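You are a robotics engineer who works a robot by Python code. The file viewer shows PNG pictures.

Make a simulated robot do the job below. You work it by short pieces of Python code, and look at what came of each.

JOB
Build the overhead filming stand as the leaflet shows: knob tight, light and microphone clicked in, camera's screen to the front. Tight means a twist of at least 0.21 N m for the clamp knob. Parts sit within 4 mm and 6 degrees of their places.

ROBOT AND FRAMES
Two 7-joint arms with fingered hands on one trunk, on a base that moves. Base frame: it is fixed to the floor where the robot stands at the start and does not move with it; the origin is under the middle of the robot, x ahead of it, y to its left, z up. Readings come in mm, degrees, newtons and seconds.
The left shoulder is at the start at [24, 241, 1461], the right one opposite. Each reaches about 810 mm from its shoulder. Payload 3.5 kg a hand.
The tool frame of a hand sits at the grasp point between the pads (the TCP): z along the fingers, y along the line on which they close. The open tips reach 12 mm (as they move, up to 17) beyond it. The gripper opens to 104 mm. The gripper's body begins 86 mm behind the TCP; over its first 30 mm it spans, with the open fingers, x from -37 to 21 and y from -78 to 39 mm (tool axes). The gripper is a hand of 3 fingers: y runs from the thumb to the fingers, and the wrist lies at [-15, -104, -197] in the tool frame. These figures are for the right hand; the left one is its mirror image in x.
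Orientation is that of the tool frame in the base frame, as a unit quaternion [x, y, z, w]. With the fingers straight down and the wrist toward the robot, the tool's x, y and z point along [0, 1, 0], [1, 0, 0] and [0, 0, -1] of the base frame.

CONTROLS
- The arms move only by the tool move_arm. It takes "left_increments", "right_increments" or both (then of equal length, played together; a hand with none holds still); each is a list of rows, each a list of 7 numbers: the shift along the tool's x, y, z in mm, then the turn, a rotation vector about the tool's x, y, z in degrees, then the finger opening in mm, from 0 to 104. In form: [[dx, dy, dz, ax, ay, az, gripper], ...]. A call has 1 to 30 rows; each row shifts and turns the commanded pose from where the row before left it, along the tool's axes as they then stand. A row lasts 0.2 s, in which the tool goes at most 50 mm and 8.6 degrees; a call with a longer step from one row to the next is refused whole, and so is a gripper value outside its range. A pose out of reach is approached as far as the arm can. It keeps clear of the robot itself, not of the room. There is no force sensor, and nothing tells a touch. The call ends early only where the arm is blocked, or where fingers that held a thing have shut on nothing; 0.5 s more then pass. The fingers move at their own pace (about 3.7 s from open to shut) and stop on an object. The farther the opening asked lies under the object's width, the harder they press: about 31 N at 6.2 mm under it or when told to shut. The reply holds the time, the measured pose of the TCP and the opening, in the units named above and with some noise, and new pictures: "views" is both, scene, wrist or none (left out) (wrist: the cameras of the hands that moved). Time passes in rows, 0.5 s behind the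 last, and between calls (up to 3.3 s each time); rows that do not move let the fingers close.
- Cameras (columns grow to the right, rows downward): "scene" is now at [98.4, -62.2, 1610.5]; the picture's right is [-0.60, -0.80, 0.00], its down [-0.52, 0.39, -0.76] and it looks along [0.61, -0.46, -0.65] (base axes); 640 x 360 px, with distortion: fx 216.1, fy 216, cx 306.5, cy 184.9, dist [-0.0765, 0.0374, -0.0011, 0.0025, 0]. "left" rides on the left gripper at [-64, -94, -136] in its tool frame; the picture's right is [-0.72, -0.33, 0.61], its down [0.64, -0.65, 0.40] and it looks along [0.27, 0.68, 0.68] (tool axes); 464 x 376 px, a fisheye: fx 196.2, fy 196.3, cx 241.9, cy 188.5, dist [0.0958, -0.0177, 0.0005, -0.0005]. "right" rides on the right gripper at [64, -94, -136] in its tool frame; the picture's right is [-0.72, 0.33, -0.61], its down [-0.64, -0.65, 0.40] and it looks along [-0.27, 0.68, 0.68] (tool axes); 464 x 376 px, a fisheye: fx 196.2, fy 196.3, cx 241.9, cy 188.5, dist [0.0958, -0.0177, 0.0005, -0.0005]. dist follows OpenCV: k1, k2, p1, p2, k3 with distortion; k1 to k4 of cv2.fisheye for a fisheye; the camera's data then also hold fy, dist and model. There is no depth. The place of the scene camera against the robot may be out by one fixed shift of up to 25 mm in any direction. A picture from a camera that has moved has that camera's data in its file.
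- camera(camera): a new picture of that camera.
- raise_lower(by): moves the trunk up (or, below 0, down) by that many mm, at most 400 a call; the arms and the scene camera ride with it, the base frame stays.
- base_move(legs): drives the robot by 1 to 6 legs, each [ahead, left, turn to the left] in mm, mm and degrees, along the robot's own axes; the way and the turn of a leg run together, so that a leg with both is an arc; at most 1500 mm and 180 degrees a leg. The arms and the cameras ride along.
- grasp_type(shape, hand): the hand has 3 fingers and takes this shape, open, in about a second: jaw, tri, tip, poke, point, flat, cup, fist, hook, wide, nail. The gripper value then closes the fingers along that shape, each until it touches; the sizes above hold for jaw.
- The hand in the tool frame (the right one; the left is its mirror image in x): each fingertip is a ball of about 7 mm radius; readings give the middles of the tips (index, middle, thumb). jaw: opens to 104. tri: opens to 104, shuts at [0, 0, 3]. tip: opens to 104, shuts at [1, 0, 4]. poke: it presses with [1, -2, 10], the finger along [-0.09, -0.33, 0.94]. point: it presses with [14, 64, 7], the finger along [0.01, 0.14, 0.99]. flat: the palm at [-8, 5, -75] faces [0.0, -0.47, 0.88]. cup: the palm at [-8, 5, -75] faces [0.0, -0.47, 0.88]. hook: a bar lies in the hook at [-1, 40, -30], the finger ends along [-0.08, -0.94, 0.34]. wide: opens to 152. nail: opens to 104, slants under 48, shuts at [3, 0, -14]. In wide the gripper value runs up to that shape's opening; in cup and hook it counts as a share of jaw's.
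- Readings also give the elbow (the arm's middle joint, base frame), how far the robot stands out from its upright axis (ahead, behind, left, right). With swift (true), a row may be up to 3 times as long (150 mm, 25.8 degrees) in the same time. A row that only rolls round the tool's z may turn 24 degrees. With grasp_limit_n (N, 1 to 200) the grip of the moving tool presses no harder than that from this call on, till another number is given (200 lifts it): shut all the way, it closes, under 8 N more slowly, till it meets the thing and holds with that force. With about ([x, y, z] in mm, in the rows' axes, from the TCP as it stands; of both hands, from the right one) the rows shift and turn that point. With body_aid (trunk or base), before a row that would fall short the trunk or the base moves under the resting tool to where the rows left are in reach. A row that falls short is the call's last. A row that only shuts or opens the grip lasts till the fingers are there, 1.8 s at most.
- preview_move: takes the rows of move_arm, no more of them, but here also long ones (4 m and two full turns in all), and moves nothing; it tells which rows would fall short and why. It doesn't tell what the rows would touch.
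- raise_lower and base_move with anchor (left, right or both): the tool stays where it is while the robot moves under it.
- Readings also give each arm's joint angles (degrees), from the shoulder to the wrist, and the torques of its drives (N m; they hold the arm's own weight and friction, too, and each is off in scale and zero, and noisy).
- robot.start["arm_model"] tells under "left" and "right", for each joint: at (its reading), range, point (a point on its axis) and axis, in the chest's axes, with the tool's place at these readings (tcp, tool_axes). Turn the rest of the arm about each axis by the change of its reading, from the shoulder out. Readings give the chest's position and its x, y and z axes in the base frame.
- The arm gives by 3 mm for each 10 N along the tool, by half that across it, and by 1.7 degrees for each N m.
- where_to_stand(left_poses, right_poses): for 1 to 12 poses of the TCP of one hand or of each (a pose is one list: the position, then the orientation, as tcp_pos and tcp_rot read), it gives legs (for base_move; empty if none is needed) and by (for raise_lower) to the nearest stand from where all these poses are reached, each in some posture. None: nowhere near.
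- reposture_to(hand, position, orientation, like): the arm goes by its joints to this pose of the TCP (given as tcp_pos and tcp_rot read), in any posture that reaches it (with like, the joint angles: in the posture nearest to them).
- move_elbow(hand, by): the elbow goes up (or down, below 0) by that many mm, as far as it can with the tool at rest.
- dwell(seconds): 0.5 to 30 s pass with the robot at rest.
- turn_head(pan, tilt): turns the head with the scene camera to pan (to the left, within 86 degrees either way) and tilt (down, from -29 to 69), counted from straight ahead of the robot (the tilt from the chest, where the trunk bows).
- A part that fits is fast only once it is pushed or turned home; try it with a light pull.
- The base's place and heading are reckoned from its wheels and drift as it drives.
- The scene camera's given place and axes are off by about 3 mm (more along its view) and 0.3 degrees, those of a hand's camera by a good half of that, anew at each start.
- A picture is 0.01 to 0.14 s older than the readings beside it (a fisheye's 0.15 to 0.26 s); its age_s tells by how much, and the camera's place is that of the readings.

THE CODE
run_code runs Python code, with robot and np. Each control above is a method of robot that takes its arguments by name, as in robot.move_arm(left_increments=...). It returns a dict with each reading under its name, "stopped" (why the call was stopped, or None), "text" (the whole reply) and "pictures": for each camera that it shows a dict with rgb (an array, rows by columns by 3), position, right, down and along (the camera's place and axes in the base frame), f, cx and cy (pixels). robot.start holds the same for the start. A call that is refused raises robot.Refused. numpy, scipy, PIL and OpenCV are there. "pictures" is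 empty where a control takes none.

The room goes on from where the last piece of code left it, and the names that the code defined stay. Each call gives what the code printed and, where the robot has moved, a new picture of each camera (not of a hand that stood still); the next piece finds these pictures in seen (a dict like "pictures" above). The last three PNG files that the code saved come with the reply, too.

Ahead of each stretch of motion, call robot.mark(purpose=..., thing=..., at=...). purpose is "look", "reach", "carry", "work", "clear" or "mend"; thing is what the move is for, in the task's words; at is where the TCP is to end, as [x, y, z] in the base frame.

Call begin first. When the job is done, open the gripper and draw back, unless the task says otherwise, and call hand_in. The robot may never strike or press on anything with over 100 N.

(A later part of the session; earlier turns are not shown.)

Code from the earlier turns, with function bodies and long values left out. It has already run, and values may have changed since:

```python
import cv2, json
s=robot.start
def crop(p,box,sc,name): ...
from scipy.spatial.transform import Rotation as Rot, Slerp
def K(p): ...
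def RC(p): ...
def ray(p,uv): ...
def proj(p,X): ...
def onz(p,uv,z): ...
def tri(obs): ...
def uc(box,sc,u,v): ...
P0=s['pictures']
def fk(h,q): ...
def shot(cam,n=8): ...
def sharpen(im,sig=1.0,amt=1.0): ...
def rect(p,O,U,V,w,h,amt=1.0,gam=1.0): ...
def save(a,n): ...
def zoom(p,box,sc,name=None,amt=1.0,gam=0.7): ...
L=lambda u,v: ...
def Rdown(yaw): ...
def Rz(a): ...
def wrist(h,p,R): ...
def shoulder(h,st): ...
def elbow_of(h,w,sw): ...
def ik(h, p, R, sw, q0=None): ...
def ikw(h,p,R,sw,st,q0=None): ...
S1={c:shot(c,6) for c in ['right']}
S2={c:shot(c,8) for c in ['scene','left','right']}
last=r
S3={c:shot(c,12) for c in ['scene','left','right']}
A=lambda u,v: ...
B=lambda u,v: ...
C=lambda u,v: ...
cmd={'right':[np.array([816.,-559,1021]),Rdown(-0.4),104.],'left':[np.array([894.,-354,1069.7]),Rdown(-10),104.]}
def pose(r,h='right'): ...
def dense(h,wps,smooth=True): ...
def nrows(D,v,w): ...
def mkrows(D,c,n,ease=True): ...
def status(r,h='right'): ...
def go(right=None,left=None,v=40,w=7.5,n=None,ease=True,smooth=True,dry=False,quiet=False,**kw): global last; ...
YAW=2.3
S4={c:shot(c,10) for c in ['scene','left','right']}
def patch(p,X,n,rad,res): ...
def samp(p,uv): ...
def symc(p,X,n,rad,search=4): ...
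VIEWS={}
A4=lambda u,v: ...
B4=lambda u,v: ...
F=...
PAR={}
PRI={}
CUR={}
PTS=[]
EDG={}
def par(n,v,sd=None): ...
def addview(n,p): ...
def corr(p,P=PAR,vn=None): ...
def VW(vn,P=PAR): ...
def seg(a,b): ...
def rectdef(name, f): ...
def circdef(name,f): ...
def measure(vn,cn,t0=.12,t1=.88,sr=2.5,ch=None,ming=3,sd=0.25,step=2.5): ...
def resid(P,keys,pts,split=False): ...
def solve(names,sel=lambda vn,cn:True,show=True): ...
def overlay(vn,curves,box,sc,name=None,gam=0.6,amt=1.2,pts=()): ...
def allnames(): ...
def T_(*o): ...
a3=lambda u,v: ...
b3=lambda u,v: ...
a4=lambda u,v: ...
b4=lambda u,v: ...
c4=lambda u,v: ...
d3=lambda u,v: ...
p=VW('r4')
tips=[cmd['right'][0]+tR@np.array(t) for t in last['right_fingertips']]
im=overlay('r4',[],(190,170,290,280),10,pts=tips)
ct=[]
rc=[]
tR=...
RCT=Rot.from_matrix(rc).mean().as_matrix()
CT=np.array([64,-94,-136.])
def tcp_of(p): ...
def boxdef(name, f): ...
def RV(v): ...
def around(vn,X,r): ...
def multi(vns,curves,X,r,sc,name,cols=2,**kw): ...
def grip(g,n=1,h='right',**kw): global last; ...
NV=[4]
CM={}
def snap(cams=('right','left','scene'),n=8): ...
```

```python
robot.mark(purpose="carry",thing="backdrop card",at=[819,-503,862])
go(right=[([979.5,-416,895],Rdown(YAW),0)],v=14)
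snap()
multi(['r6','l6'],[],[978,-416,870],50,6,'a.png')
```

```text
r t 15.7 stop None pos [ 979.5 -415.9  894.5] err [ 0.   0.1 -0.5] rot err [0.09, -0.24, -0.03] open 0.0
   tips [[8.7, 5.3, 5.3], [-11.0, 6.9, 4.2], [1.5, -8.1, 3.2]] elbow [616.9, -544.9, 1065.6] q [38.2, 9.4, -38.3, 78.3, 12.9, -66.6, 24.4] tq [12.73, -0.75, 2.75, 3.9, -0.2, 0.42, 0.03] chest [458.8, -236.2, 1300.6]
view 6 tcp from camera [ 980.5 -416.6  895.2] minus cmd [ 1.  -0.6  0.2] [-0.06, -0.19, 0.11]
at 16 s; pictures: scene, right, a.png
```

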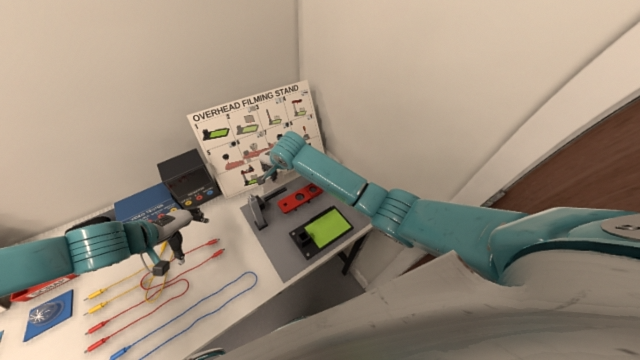

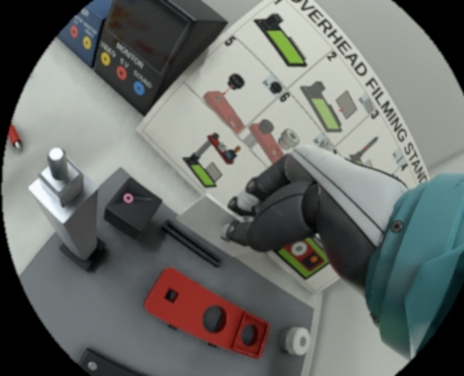

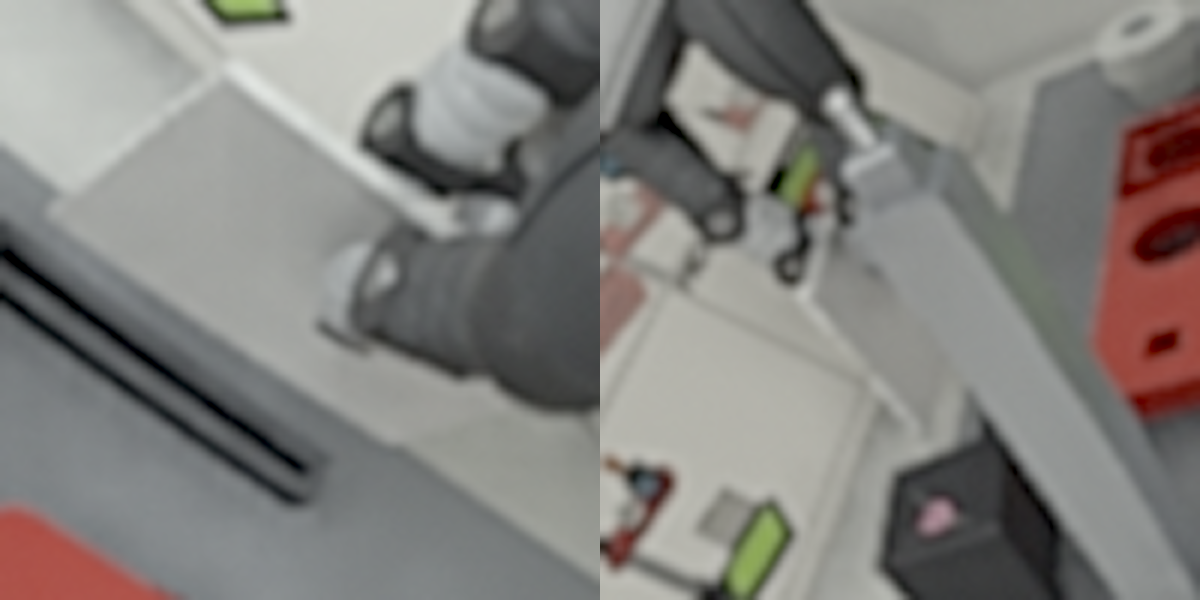

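```python
def addpts(vn,fs,thr=0.6):
    samp(VIEWS[vn],np.zeros((1,2)))
    for f in fs:
        uv,e,c=symc(VW(vn),PAR['p_'+f],F[f][1],F[f][2],2)
        PTS[:]=[x for x in PTS if (x[0],x[1])!=(vn,'p_'+f)]
        if e<thr: PTS.append((vn,'p_'+f,uv,0.2))
        else: print('skip',vn,f,e)
for vn in ['r5','r6']:
    addpts(vn,['pink','sq','lor']+(['screwB'] if vn=='r6' else []))
    measure(vn,'matL',.5,.98,ming=10); measure(vn,'matB',.6,.98,ming=10); measure(vn,'matR',.8,.98,ming=10)
PTS[:]=[x for x in PTS if (x[0],x[1])!=('r5','p_lor')]
solve(['v_r5','v_r6'],lambda v,c:v in('r5','r6'))
bx=around('r6',[978,-416,870],50); bl=around('l6',[978,-416,870],50); print(bx,bl)
print(T_(('r6',uc(bx,6,226,68)),('l6',uc(bl,6,803-600,295))),T_(('r6',uc(bx,6,48,213)),('l6',uc(bl,6,920-600,433))))
PAR['card']=np.array([977.5,-416,905,0,-7,YAW]); PRI['card']=(PAR['card'].copy(),np.array([5,5,1.5,3,10,5.])); par('cardd',[1.5,40,60],[.3,1,1])
multi(['r6','l6'],['card'],[978,-416,870],50,7,'a.png')
```

```text
skip r5 lor 1.0855629160669529
v_r5 [0.5, -0.28, -0.32, 0.09, 0.01, 0.01] +- [0.19, 0.17, 0.2, 0.04, 0.05, 0.04]
v_r6 [0.12, 0.75, -0.31, 0.1, -0.02, -0.02] +- [0.22, 0.18, 0.18, 0.04, 0.05, 0.03]
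rms 1.07 bad: {('r5', 'matR'): -0.1, ('r6', 'matR'): 0.4}
(169, 184, 269, 284) (215, 32, 315, 132)
(array([ 976.3, -376.5,  907.3]), [[0.0, -0.1], [0.0, -0.0]]) (array([ 973.2, -375.4,  849. ]), [[0.4, -1.1], [0.6, -0.1]])
at 16 s; pictures: a.png
```

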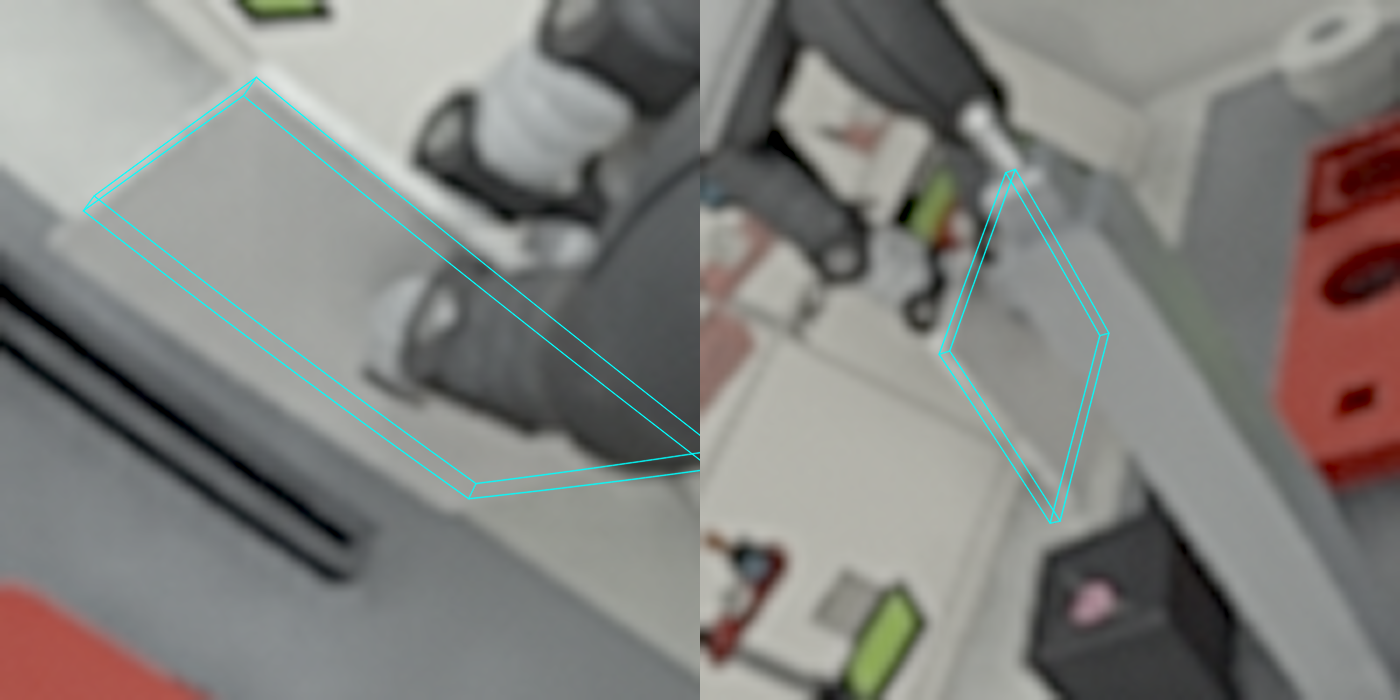

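```python
for v in ['r5','r6','r3','l4']: EDG.pop((v,'matR'),None)
par('card',[978.5,-416,906,0,2.5,4.5],[5,5,1.5,3,10,5.])
for it in range(3):
    measure('r6','cardTF',.03,.4,sr=1.5); measure('r6','cardUF',.05,.9,sr=2); measure('r6','cardVFL',.1,.8,sr=1.2); measure('r6','cardVFR',.5,.95,sr=2,ming=1.5)
    PTS[:]=[x for x in PTS if not x[1].startswith('card')]
    CUR['cardP1']=lambda P,t:(P['card'][:3]+RV(P['card'][3:])@np.array([0,P['cardd'][1],0]))[None]+0*t[:,None]
    CUR['cardP2']=lambda P,t:(P['card'][:3]+RV(P['card'][3:])@np.array([0,P['cardd'][1],-P['cardd'][2]]))[None]+0*t[:,None]
    PTS+= [('l6','cardP1',uc(bl,6,203,295),.5),('l6','cardP2',uc(bl,6,320,433),.8)]
    solve(['card','cardd'],lambda v,c:c.startswith('card'),show=it==2)
multi(['r6','l6'],['card'],[978,-416,870],50,7,'a.png')
```

```text
rms 0.49 bad: {}
rms 0.52 bad: {}
card [980.46, -417.6, 907.7, 1.06, 3.09, 5.93] +- [0.67, 0.52, 0.83, 0.36, 0.57, 0.29]
cardd [1.46, 42.67, 59.37] +- [0.29, 0.4, 0.88]
rms 0.56 bad: {}
at 16 s; pictures: a.png
```

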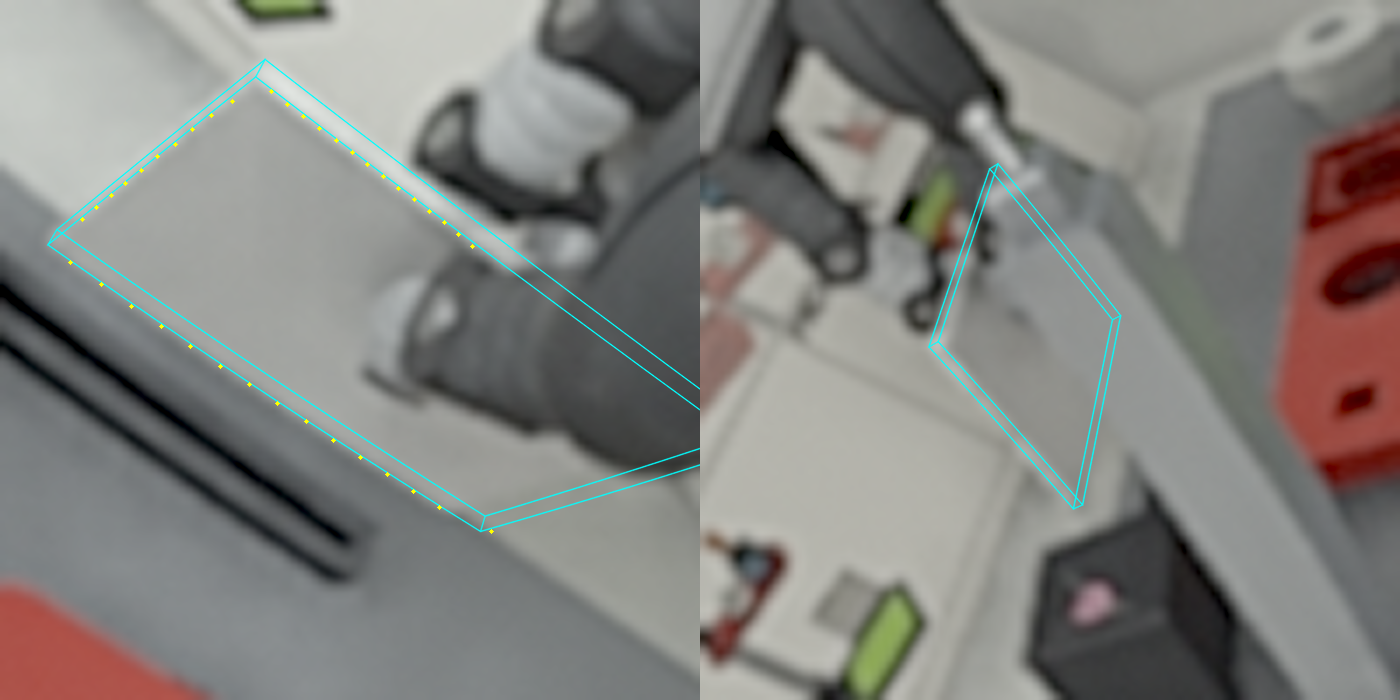

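```python
def hand_for(op,oR,tp,tR,c=None):
    c=c or cmd['right']; D=tR@oR.T
    return np.array(tp,float)+D@(c[0]-np.array(op,float)), D@c[1]
p_,R_=hand_for([980,-416,906.5],RV([0,3,5.8]),[818.5,-503,895],Rz(YAW))
go(right=[([900,-460,900],R_,0),(p_,R_,0)],v=35)
snap()
par('card',[818.5,-503,895,0,0,YAW],[5,5,1.5,3,10,5.]); par('cardd',[1.5,40,60],[.3,1,1])
multi(['r7','l7'],[],[818,-503,850],55,6,'a.png',gam=.5)
multi(['r7','l7'],['cardU','cardT','slot','green'],[818,-503,850],55,6,'b.png',gam=.5)
```

```text
r t 17.5 stop None pos [ 818.3 -502.7  882.6] err [-0.3  0.3 -0.9] rot err [-0.24, 0.0, -0.1] open 0.0
   tips [[3.7, 5.0, 4.3], [-11.2, 5.6, 2.6], [-0.5, -7.3, 3.2]] elbow [454.5, -641.2, 1045.5] q [8.3, 34.0, -30.3, 117.2, 11.0, -66.7, 33.2] tq [6.88, 3.13, 3.32, 3.66, -0.25, 0.45, 0.01] chest [459.1, -236.9, 1300.8]
view 7 tcp from camera [ 819.4 -502.5  883.4] minus cmd [ 0.8  0.5 -0.1] [-0.19, -0.12, -0.13]
at 17 s; pictures: scene, right, a.png, b.png
```

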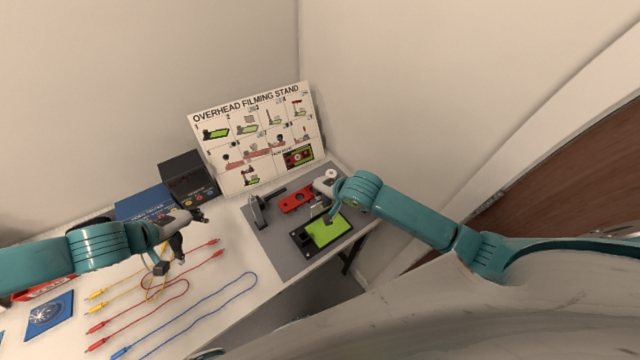

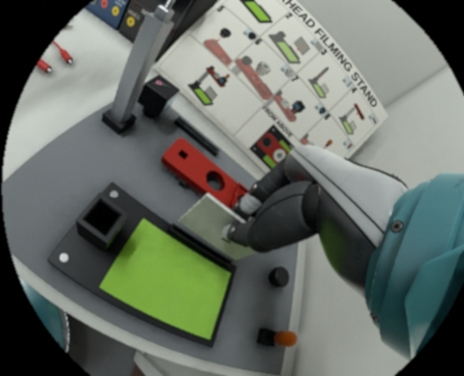

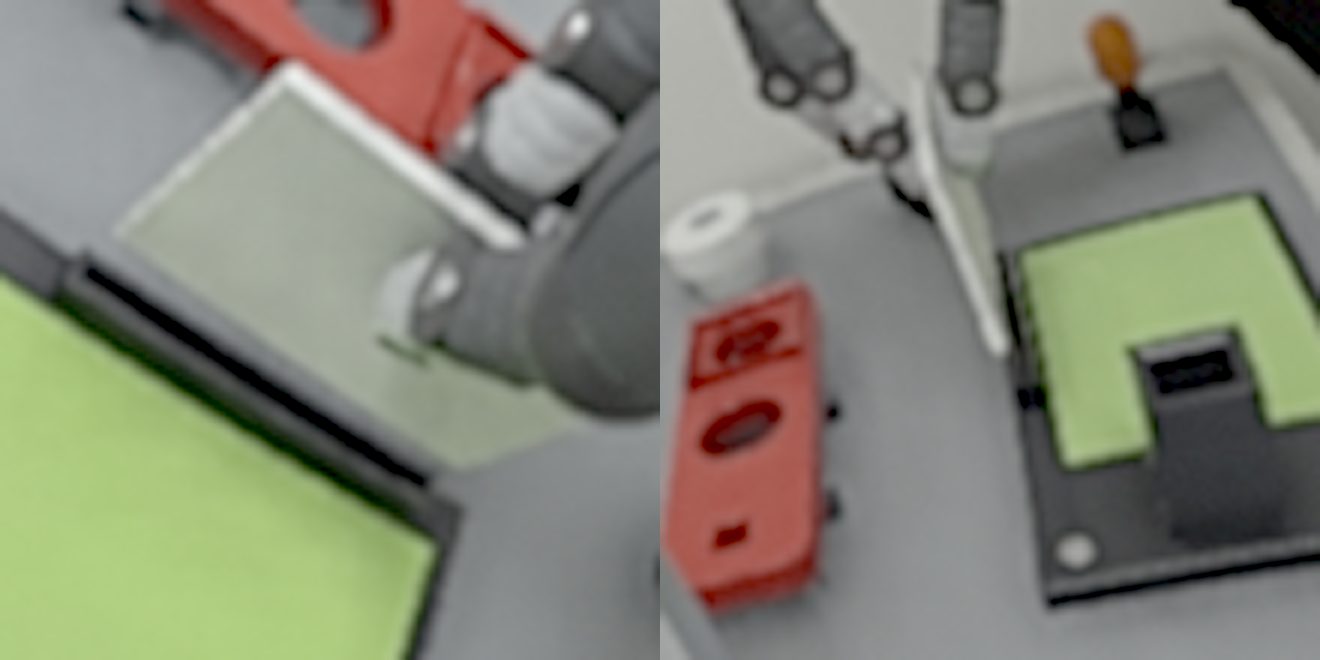

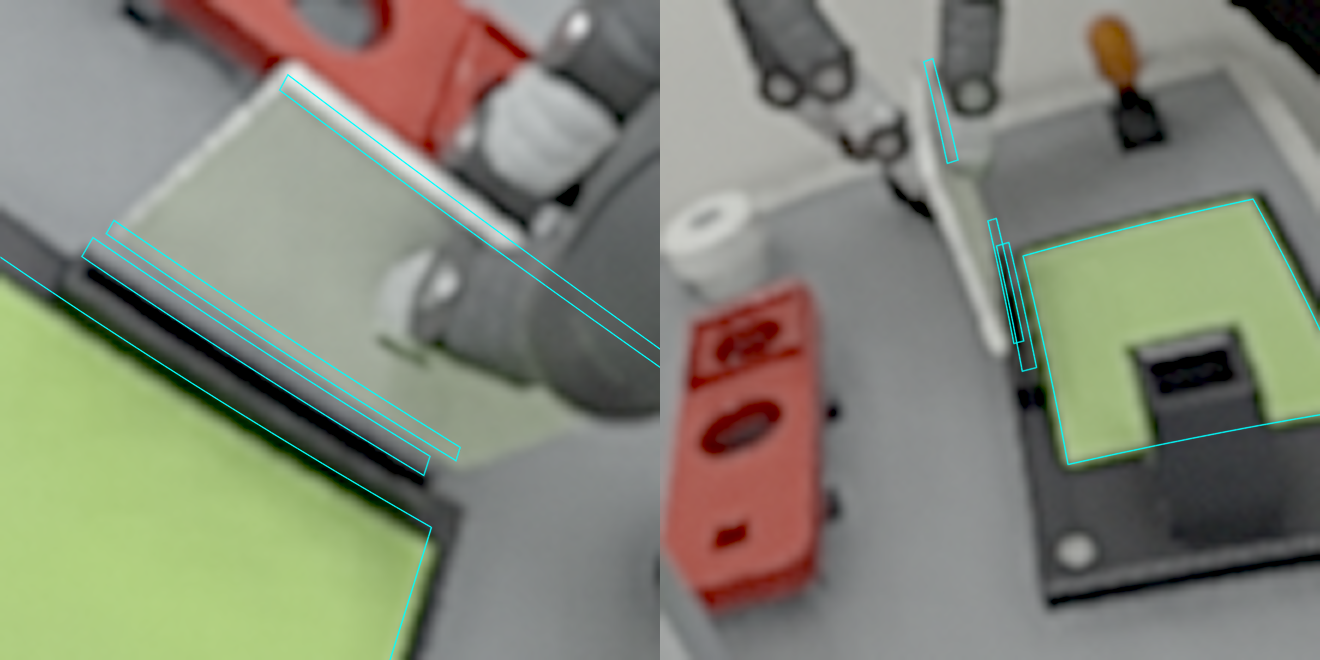

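```python
def addpts(vn,fs,thr=0.6,search=4):
    samp(VIEWS[vn],np.zeros((1,2)))
    for f in fs:
        uv,e,c=symc(VW(vn),PAR['p_'+f],F[f][1],F[f][2],search)
        PTS[:]=[x for x in PTS if (x[0],x[1])!=(vn,'p_'+f)]
        if e<thr: PTS.append((vn,'p_'+f,uv,0.2)); print(vn,f,uv-proj(VW(vn),PAR['p_'+f]),round(e,2),end='; ')
        else: print('skip',vn,f,round(e,2),end='; ')
    print()
def drop(pre,vn=None):
    for k_ in [k_ for k_ in EDG if k_[1].startswith(pre) and vn in(None,k_[0])]: del EDG[k_]
    PTS[:]=[x for x in PTS if not (x[1].startswith(pre) and vn in(None,x[0]))]
drop('card'); drop('matR')
addpts('r7',['screwB','screwF','sq'])
for e in 'FLR': measure('r7','green'+e,sr=4,ming=10)
measure('r7','greenB',.03,.17,sr=4,ming=10); measure('r7','matL',.1,.6,sr=4,ming=10); measure('r7','matF',.1,.95,sr=3,ming=10)
print({k:np.round(v,1).tolist() for k,v in resid(PAR,[k for k in EDG if k[0]=='r7'],[],True).items()})
for vn in ['r2','r3','l2','l3','r7','l4']:
    for e in 'FBLR': measure(vn,'sock'+e,.25,.75,sr=2)
def used(): return sorted({k[0] for k in EDG}|{x[0] for x in PTS})
def ba(show=True,skip=()):
    solve([n for n in PAR if (not n.startswith('v_') or n[2:] in used()) and not any(n.startswith(x) for x in skip)],lambda v,c:not any(c.startswith(x) for x in skip),show=show)
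PRI['mat']=(PAR['mat'].copy(),np.array([9,9,9,9,9,.5]))
ba(skip=('card','slot'))
```

```text
r7 screwB [-0.7  3.8] 0.19; r7 screwF [-0.5  4.9] 0.1; r7 sq [-0.4  2.9] 0.09; 
{('r7', 'greenF'): [-3.7, -3.5, -3.7, -3.6, -3.4, -3.5, -3.5, -3.5], ('r7', 'greenL'): [-2.5, -2.5, -2.5, -2.3, -2.3, -2.3, -2.3, -2.2, -2.2, -2.1, -2.1, -2.2, -2.0, -2.0], ('r7', 'greenR'): [-1.3, -1.2, -1.2, -1.1, -1.2, -1.2, -1.1, -1.2, -1.2, -1.2, -1.2, -1.1, -1.1, -1.0], ('r7', 'greenB'): [-3.4, -3.4, -3.3, -3.4, -3.3, -3.3], ('r7', 'matL'): [-2.3, -2.2, -2.1, -2.1, -2.0, -2.0, -1.8, -1.9, -1.8, -1.7, -1.6, -1.6], ('r7', 'matF'): [-3.1, -2.9, -2.9]}
m_right [-0.26, 0.64, -3.54, -0.11, 0.12, 0.07, -0.2] +- [1.14, 1.07, 1.4, 0.08, 0.07, 0.08, 0.16]
m_left [2.08, -0.88, 3.68, 0.01, 0.1, 0.12, 0.08] +- [1.13, 1.06, 1.5, 0.07, 0.09, 0.08, 0.15]
m_scene [0.98, -1.47, -0.53, -0.5, -0.07, 0.08, -0.14] +- [2.67, 2.59, 3.95, 0.16, 0.15, 0.12, 0.34]
s_shift [-11.07, 12.82, 7.39] +- [3.26, 3.47, 4.38]
v_s2 [-0.14, 0.03, 0.14, 0.0, 0.01, 0.0] +- [0.48, 0.48, 0.48, 0.06, 0.05, 0.05]
v_l2 [0.12, -0.04, -0.38, 0.01, -0.02, 0.02] +- [0.43, 0.43, 0.4, 0.05, 0.05, 0.04]
v_r2 [-0.32, -0.8, 0.51, -0.12, 0.01, 0.01] +- [0.41, 0.4, 0.4, 0.04, 0.05, 0.04]
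v_l3 [0.3, -0.09, -0.21, 0.04, -0.0, -0.0] +- [0.41, 0.41, 0.35, 0.05, 0.05, 0.04]
v_r3 [-0.52, -0.13, 0.69, -0.01, -0.01, 0.05] +- [0.33, 0.34, 0.31, 0.04, 0.05, 0.04]
v_s4 [0.13, -0.02, -0.13, 0.01, -0.0, -0.0] +- [0.48, 0.48, 0.48, 0.06, 0.05, 0.05]
v_l4 [-0.28, 0.2, 0.43, -0.02, 0.05, -0.02] +- [0.46, 0.46, 0.41, 0.05, 0.05, 0.05]
v_r4 [-0.68, -0.07, -0.69, 0.02, 0.07, -0.03] +- [0.3, 0.3, 0.29, 0.05, 0.05, 0.04]
b_right [0.36] +- [0.05]
b_left [0.35] +- [0.04]
b_scene [0.13] +- [0.04]
p_screwB [809.32, -392.48, 811.69] +- [1.14, 1.0, 1.5]
p_screwF [729.28, -395.74, 811.79] +- [1.18, 1.04, 1.51]
p_pink [950.74, -327.93, 856.84] +- [1.05, 0.95, 1.51]
p_sq [910.8, -420.6, 821.59] +- [1.11, 0.98, 1.51]
p_lring [1063.32, -559.01, 843.61] +- [1.46, 1.1, 1.86]
p_lor [1063.93, -595.61, 849.18] +- [1.3, 1.1, 1.62]
p_light [936.86, -628.63, 832.43] +- [1.58, 1.45, 2.52]
green [770.49, -496.69, 810.08, 2.29, 41.42, 62.43] +- [1.21, 1.04, 1.51, 0.12, 0.11, 0.13]
mat [855.74, -490.55, 799.32, 2.29, 151.19, 202.21] +- [1.2, 1.09, 1.5, 0.1, 0.25, 0.5]
sock [769.95, -406.12, 852.56, 11.12] +- [1.15, 1.01, 1.49, 0.09]
v_r5 [-0.26, -0.56, -0.28, -0.01, 0.03, -0.05] +- [0.31, 0.3, 0.32, 0.05, 0.06, 0.04]
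v_r6 [-0.43, 0.41, -0.4, 0.04, 0.01, -0.04] +- [0.31, 0.3, 0.3, 0.05, 0.05, 0.04]
v_r7 [2.09, 1.07, 0.34, 0.07, -0.12, 0.05] +- [0.32, 0.3, 0.28, 0.05, 0.05, 0.04]
rms 0.63 bad: {('l2', 'matL'): 0.2, ('s4', 'matB'): -0.0, ('l4', 'matB'): 0.2, ('r4', 'matB'): 0.1, ('l4', 'sockR'): -0.8}
at 17 s; pictures: none, as the robot has not moved
```

```python
VSD=np.array([1.2,1.2,1.2,.15,.15,.15])
for n in PRI:
    if n.startswith('v_'): PRI[n]=(np.zeros(6),VSD)
def addview(n,p):
    VIEWS[n]=p; par('v_'+n,[0]*6,VSD)
addpts('l7',['screwB','screwF','sq','pink']); addpts('s7',['screwB','screwF','sq','lring'])
for e in 'FR': measure('l7','green'+e,ming=10)
measure('l7','matL',.1,.95,ming=10)
drop('sock','l4')
ba(skip=('card','slot'),show=['m_right','m_left','green','sock','mat','v_r7','v_r6','v_r5','v_r4','v_r3','v_r2','v_l7','v_l4','v_s7','v_s4'])
bx=(0,0); 
PAR['slot']=np.array([817,-504,822,2.2,40.5]); PRI['slot']=(PAR['slot'].copy(),np.array([5,5,5,1,2.]))
multi(['r7','l7','r3','l3'],['slot','green'],[818,-503,830],45,7,'b.png',gam=.45)
```

```text
l7 screwB [-0.1  0. ] 0.12; l7 screwF [-0.1  0. ] 0.1; l7 sq [-0.2  0.1] 0.13; l7 pink [0.1 0.1] 0.36; 
s7 screwB [-0.1  0.3] 0.29; s7 screwF [-0.1  0.7] 0.53; s7 sq [-0.1 -0. ] 0.25; s7 lring [-0. -0.] 0.25; 
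m_right [-0.1, -0.22, -3.94, -0.07, 0.01, 0.03, 0.06] +- [1.27, 1.27, 1.63, 0.11, 0.1, 0.1, 0.18]
m_left [1.44, -0.96, 3.49, -0.08, 0.07, 0.09, 0.1] +- [1.26, 1.23, 1.7, 0.1, 0.11, 0.11, 0.18]
v_r2 [-0.28, -0.67, 0.94, -0.14, 0.03, 0.02] +- [0.84, 0.82, 0.82, 0.09, 0.1, 0.07]
v_r3 [-0.57, -0.17, 0.87, -0.01, -0.02, 0.07] +- [0.67, 0.66, 0.59, 0.08, 0.09, 0.07]
v_s4 [-0.07, 0.14, -0.03, 0.06, 0.02, -0.02] +- [1.03, 1.06, 1.02, 0.11, 0.11, 0.1]
v_l4 [-0.24, 0.41, 0.58, -0.03, 0.1, -0.04] +- [0.83, 0.76, 0.75, 0.09, 0.09, 0.08]
v_r4 [-0.66, 0.05, -0.73, 0.02, 0.13, -0.04] +- [0.63, 0.61, 0.56, 0.09, 0.11, 0.07]
green [771.14, -495.97, 810.61, 2.39, 41.39, 62.35] +- [1.48, 1.32, 1.7, 0.14, 0.14, 0.19]
mat [856.21, -489.94, 799.88, 2.38, 150.95, 202.23] +- [1.47, 1.31, 1.68, 0.12, 0.4, 0.5]
sock [770.41, -405.54, 853.23, 11.11] +- [1.42, 1.24, 1.79, 0.1]
v_r5 [-0.39, -0.44, -0.28, -0.02, 0.05, -0.07] +- [0.64, 0.62, 0.61, 0.1, 0.13, 0.09]
v_r6 [-0.78, 0.42, -0.48, 0.06, -0.03, -0.06] +- [0.65, 0.62, 0.56, 0.1, 0.11, 0.07]
v_r7 [2.1, 1.03, 0.41, 0.08, -0.13, 0.04] +- [0.66, 0.59, 0.56, 0.08, 0.11, 0.07]
v_l7 [-0.21, -0.07, 0.25, 0.02, 0.03, -0.03] +- [0.87, 0.76, 0.79, 0.1, 0.11, 0.09]
v_s7 [0.48, -0.28, -0.5, -0.01, 0.03, 0.03] +- [1.05, 1.07, 1.13, 0.12, 0.11, 0.11]
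rms 0.54 bad: {('l2', 'matL'): 0.2, ('s4', 'matB'): -0.1, ('l4', 'matB'): 0.2, ('r4', 'matB'): 0.1}
at 17 s; pictures: b.png
```

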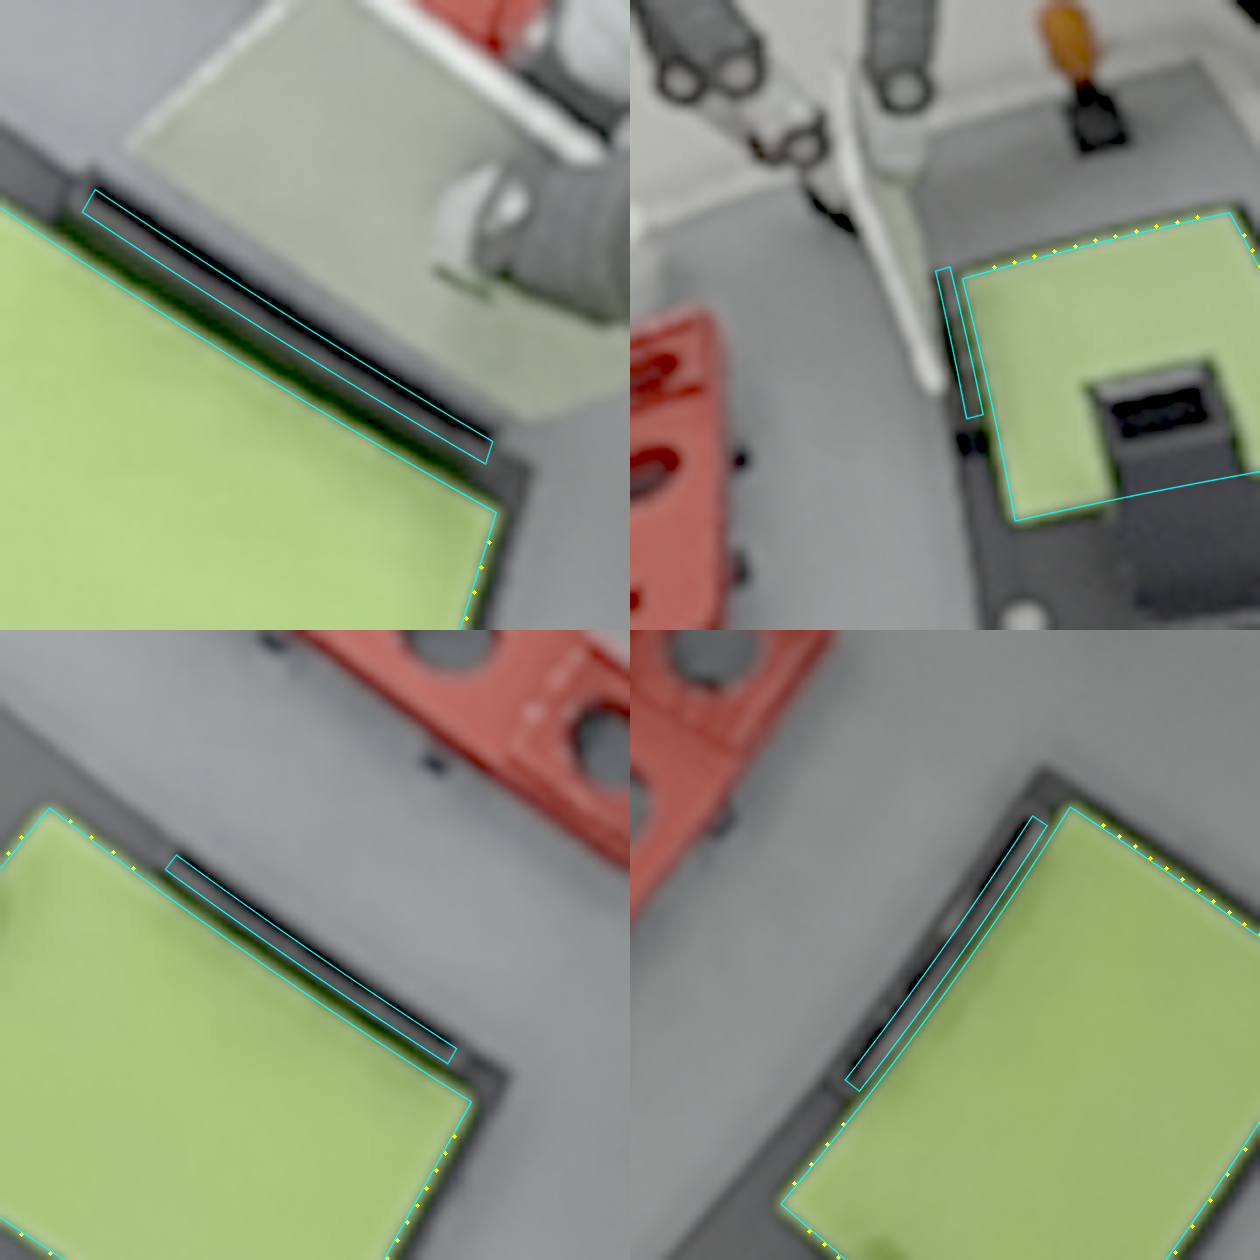

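```python
from scipy.ndimage import gaussian_filter1d
def ridge(vn,cn,sign,t0=.12,t1=.88,sr=2.5,sig=0.8,sd=0.25):
    samp(VIEWS[vn],np.zeros((1,2))); p=VW(vn); f=CUR[cn]
    tt=np.linspace(t0,t1,30); Lp=np.linalg.norm(np.diff(proj(p,f(PAR,tt)),axis=0),axis=1).sum()
    t=np.linspace(t0,t1,int(np.clip(Lp/2.5,3,12))); uv=proj(p,f(PAR,t)); d=proj(p,f(PAR,t+1e-3))-uv; d/=np.linalg.norm(d,axis=1)[:,None]; nn=np.c_[-d[:,1],d[:,0]]
    o=np.arange(-sr-4,sr+4.01,.05); out=[]; m=np.abs(o)<=sr
    for i in range(len(t)):
        pr=np.mean([samp(p,uv[i]+a*d[i]+o[:,None]*nn[i]) for a in(-1,0,1)],0).mean(1)
        g=-sign*np.gradient(np.gradient(gaussian_filter1d(pr,sig/.05)))[m]; j=np.argmax(g)
        if 0<j<m.sum()-1: out.append(np.r_[t[i],uv[i]+o[m][j]*nn[i],nn[i],0])
    if out: EDG[vn,cn]=(np.array(out),sd)
    else: EDG.pop((vn,cn),None)
def mid(n,a,b): CUR[n]=lambda P,t:(CUR[a](P,t)+CUR[b](P,t))/2
mid('slotC','slotF','slotB'); mid('cardCT','cardTF','cardTB'); mid('cardCL','cardVFL','cardVBL')
PAR['slot']=np.array([818.3,-503,823.5,2,40.5])
for it in range(2):
    for v in ['r7','r3','l3','l4']: ridge(v,'slotC',-1,sr=1.5,sd=.25 if v!='l4' else .5)
    measure('r7','slotL',.4,.6,sr=2.5,ming=1); measure('r7','slotR',.4,.6,sr=2.5,ming=1); measure('r3','slotL',.4,.6,sr=2,ming=1); measure('r3','slotR',.4,.6,sr=2,ming=1)
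    measure('r7','slotF',sr=1.2,ming=2); measure('r7','slotB',sr=1.2,ming=2)
    solve(['slot'],lambda v,c:c.startswith('slot'))
bx=around('r7',[818,-503,830],45); bl=around('l7',[818,-503,830],45)
print(T_(('r7',uc(bx,7,130,143)),('l7',uc(bl,7,937-630,390))))
par('card',[822.5,-503,895,0,0,1.5],[5,5,2,3,10,5.])
for it in range(3):
    ridge('r7','cardCT',1,.03,.4); ridge('r7','cardCL',1); measure('r7','cardUF',.05,.95,ch=[.5,.5,-1],ming=1,sr=3); measure('r7','cardVFR',.62,.95,ch=[.5,.5,-1],ming=1,sr=3)
    ridge('l7','cardCL',1,.35,.9); ridge('l7','cardCT',1,.1,.8,sr=2,sd=.5)
    solve(['card','cardd'],lambda v,c:c.startswith('card'),show=it==2)
multi(['r7','l7','s7'],['slot','card'],[818,-503,850],45,7,'b.png',gam=.5)
print(CUR['cardCL'](PAR,np.array([1.])),PAR['card'][:3]+RV(PAR['card'][3:])@[0,0,-PAR['cardd'][2]])
```

```text
slot [819.29, -503.57, 822.83, 3.03, 41.21] +- [0.13, 0.15, 0.29, 0.06, 0.14]
rms 0.7 bad: {('r3', 'slotR'): 0.6}
slot [819.29, -503.58, 822.82, 3.03, 41.22] +- [0.13, 0.15, 0.29, 0.06, 0.14]
rms 0.79 bad: {('r7', 'slotL'): 0.8, ('r3', 'slotR'): 0.6}
(array([ 822.1, -462.7,  832.7]), [[0.2, -0.1], [0.1, 0.0]])
rms 0.43 bad: {}
rms 0.38 bad: {}
card [824.23, -501.21, 894.11, -1.26, 1.62, 0.46] +- [0.39, 0.37, 0.47, 0.29, 0.48, 0.26]
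cardd [1.5, 39.87, 60.07] +- [0.28, 0.26, 0.72]
rms 0.4 bad: {}
[[ 822.2 -462.7  833.2]] [ 822.5 -502.5  834.1]
at 17 s; pictures: b.png
```

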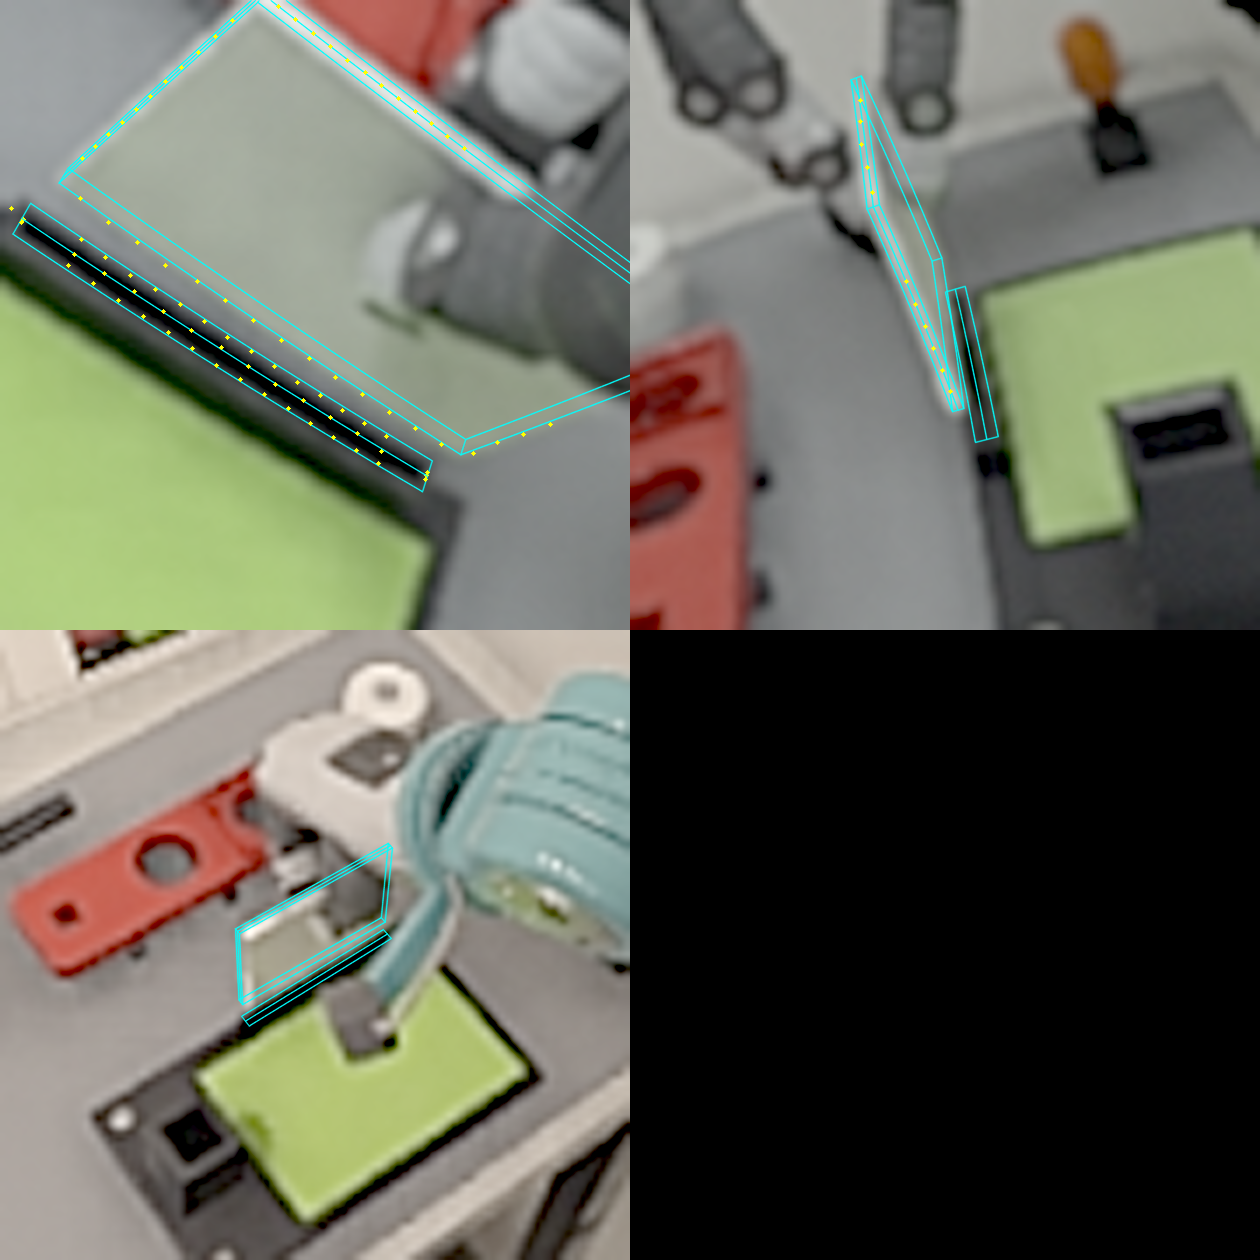

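```python
YAW=2.35
def cardbot(): return PAR['card'][:3]+RV(PAR['card'][3:])@[0,0,-PAR['cardd'][2]]
p_,R_=hand_for(cardbot(),RV(PAR['card'][3:]),[819.3,-503.6,825],Rz(YAW))
go(right=[(p_,R_,0)],v=6)
snap()
def reg(vn,fs,edges,prev=None,search=3):
    if prev: PAR['v_'+vn]=PAR['v_'+prev].copy()
    addpts(vn,fs,search=search)
    for it in range(2):
        for e in edges: measure(vn,e[0],e[1],e[2],sr=3 if it==0 else 1.5,ming=8)
        solve(['v_'+vn],lambda v,c:v==vn and (c.startswith('p_') or c in[e[0] for e in edges]),show=it==1)
GE=[('greenF',.1,.9),('greenL',.1,.9),('greenR',.1,.9),('greenB',.03,.17),('matL',.1,.6)]
reg('r8',['screwB','screwF','sq'],GE,'r7')
def fitcard(n,guess,vis=1):
    drop('card'); par('card',guess,[5,5,2,3,10,5.]); par('cardd',[1.5,40,60],[.1,.1,.2]); r='r%d'%n; l='l%d'%n
    for it in range(3):
        ridge(r,'cardCT',1,.03,.4); ridge(r,'cardCL',1,.1,.88*vis); measure(r,'cardVFR',.62,.95*vis,ch=[.5,.5,-1],ming=1,sr=3)
        if vis==1: measure(r,'cardUF',.05,.95,ch=[.5,.5,-1],ming=1,sr=3)
        ridge(l,'cardCL',1,.35,.9*vis); ridge(l,'cardCT',1,.1,.8,sr=2,sd=.5)
        solve(['card','cardd'],lambda v,c:c.startswith('card'),show=['card'] if it==2 else False)
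    print('bottom',cardbot())
fitcard(8,[819.3,-503.6,885,0,0,YAW])
multi(['r8','l8'],['slot','cardU','cardT'],[818,-503,850],45,7,'b.png',gam=.5)
multi(['r8','l8'],[],[818,-503,840],45,7,'a.png',gam=.5)
```

```text
r t 18.4 stop None pos [ 814.4 -506.9  872.9] err [ 0.4 -1.6 -1.4] rot err [-0.07, -0.13, 0.23] open 0.0
   tips [[3.7, 5.0, 4.3], [-11.2, 5.6, 2.6], [-0.5, -7.3, 3.2]] elbow [444.4, -646.8, 1050.9] q [5.9, 36.2, -29.5, 116.4, 12.7, -60.2, 32.2] tq [6.27, 2.74, 3.13, 3.98, -0.3, 0.47, 0.01] chest [459.3, -236.8, 1300.8]
view 8 tcp from camera [ 814.8 -506.   873.5] minus cmd [ 0.8 -0.7 -0.8] [-0.19, -0.09, 0.3]
r8 screwB [ 0.7 -2.6] 0.14; r8 screwF [ 1.1 -2.8] 0.1; r8 sq [ 0. -2.] 0.25; 
rms 0.52 bad: {}
v_r8 [-0.48, 1.07, 0.09, -0.11, -0.03, -0.42] +- [0.33, 0.22, 0.18, 0.05, 0.1, 0.05]
rms 0.52 bad: {}
rms 0.25 bad: {}
rms 0.88 bad: {}
card [814.97, -500.19, 885.11, -1.23, 0.31, 1.69] +- [0.34, 0.23, 0.37, 0.38, 0.25, 0.31]
rms 1.15 bad: {('r8', 'cardCL'): -0.2, ('r8', 'cardVFR'): 1.6}
bottom [ 814.7 -501.5  825.1]
at 18 s; pictures: scene, right, b.png, a.png
```

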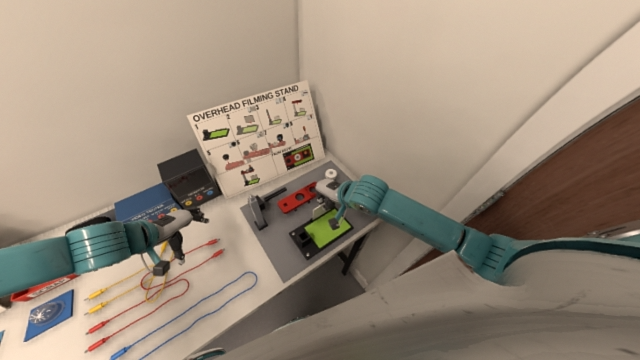

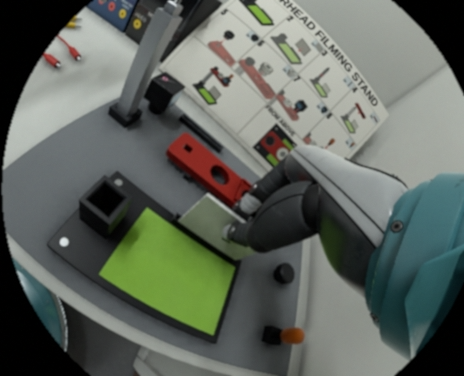

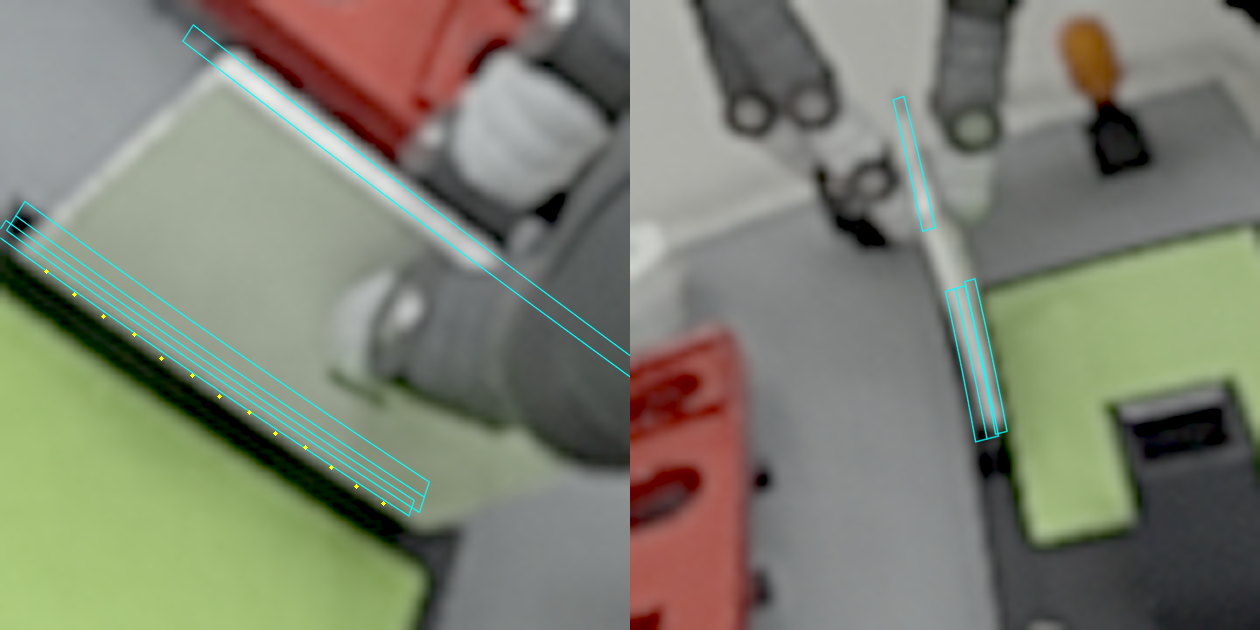

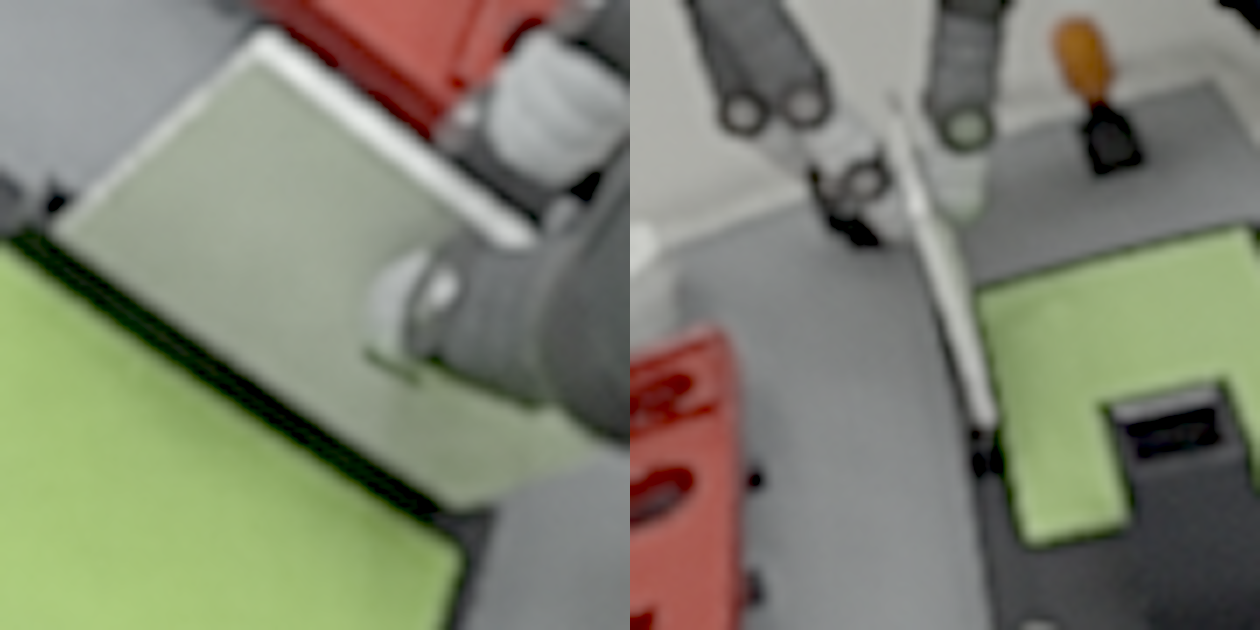

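```python
print([ (v,VIEWS[v]['age_s']) for v in VIEWS])
p_=shot('right',4); print(np.abs(p_['rgbf']-VIEWS['r8']['rgbf']).mean(),p_['position'],VIEWS['r8']['position'])
fitcard(8,[816,-505.6,885,0,0,YAW])
multi(['r8','l8'],['slot','cardU','cardT'],[818,-503,850],45,7,'b.png',gam=.5)
```

```text
[('s2', 0.122), ('l2', 0.179), ('r2', 0.175), ('l3', 0.18), ('r3', 0.175), ('s4', 0.11), ('l4', 0.201), ('r4', 0.163), ('r5', 0.151), ('l5', 0.189), ('s5', 0.132), ('r6', 0.154), ('l6', 0.192), ('s6', 0.135), ('r7', 0.174), ('l7', 0.179), ('s7', 0.121), ('r8', 0.159), ('l8', 0.197), ('s8', 0.14)]
2.5073442 [ 709.  -446.4 1002.6] [ 709.  -446.4 1002.6]
rms 0.66 bad: {}
rms 0.61 bad: {}
card [816.06, -506.18, 884.02, 0.0, 0.47, 2.43] +- [0.25, 0.18, 0.27, 0.22, 0.22, 0.18]
rms 0.62 bad: {}
bottom [ 815.6 -506.2  824. ]
at 18 s; pictures: b.png
```

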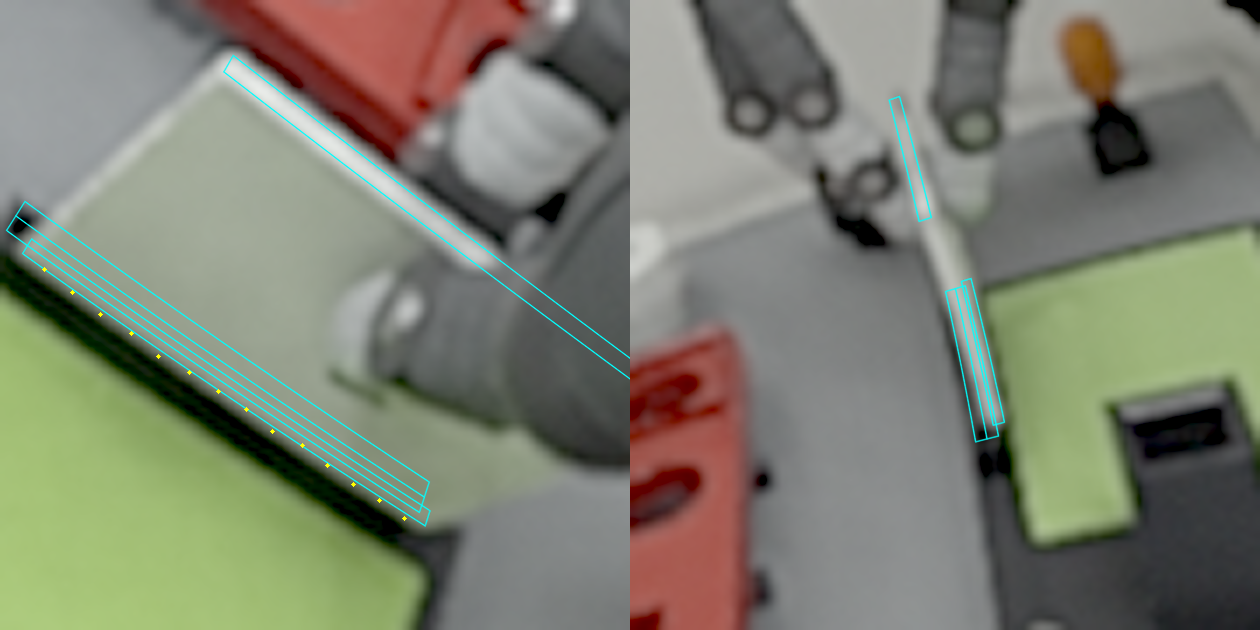

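```python
_mk=mkrows
SETTLE=[1]
def mkrows(D,c,n,ease=True):
    r=_mk(D,c,n,ease); return r+[[0,0,0,0,0,0,r[-1][6]]]*SETTLE[0]
def rel(d,g=None,**kw):
    c=cmd['right']; return go(right=[(c[0]+np.array(d,float),c[1],c[2] if g is None else g)],**kw)
rel([3.3,2.4,0],v=5)
snap(); reg('r9',['screwB','screwF','sq'],GE)
fitcard(9,[819.3,-503.8,884,0,0.4,YAW])
multi(['r9','l9'],['slot','cardU','cardT'],[818,-503,850],45,7,'b.png',gam=.5)
```

```text
r t 18.9 stop None pos [ 815.  -502.6  873.4] err [-2.3  0.3 -0.9] rot err [-0.07, -0.13, 0.23] open 0.0
   tips [[3.7, 5.0, 4.3], [-11.2, 5.6, 2.6], [-0.5, -7.3, 3.2]] elbow [444.9, -644.1, 1050.7] q [6.4, 35.7, -29.8, 116.1, 12.6, -60.5, 32.1] tq [7.0, 2.83, 3.21, 3.71, -0.29, 0.39, 0.02] chest [459.4, -236.8, 1300.8]
view 9 tcp from camera [ 816.2 -503.4  872.6] minus cmd [-1.1 -0.5 -1.7] [0.05, -0.14, 0.18]
r9 screwB [-0.4 -0.9] 0.17; r9 screwF [-0.3 -1.5] 0.1; r9 sq [-0.6 -0.3] 0.31; 
rms 0.38 bad: {}
v_r9 [-1.08, -0.95, 0.48, -0.09, -0.06, 0.0] +- [0.33, 0.21, 0.17, 0.05, 0.1, 0.05]
rms 0.38 bad: {}
rms 0.71 bad: {}
rms 0.69 bad: {}
card [816.89, -504.66, 884.17, 0.3, 0.39, 2.93] +- [0.26, 0.17, 0.28, 0.22, 0.22, 0.19]
rms 0.66 bad: {}
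bottom [ 816.5 -504.4  824.1]
at 19 s; pictures: scene, b.png
```

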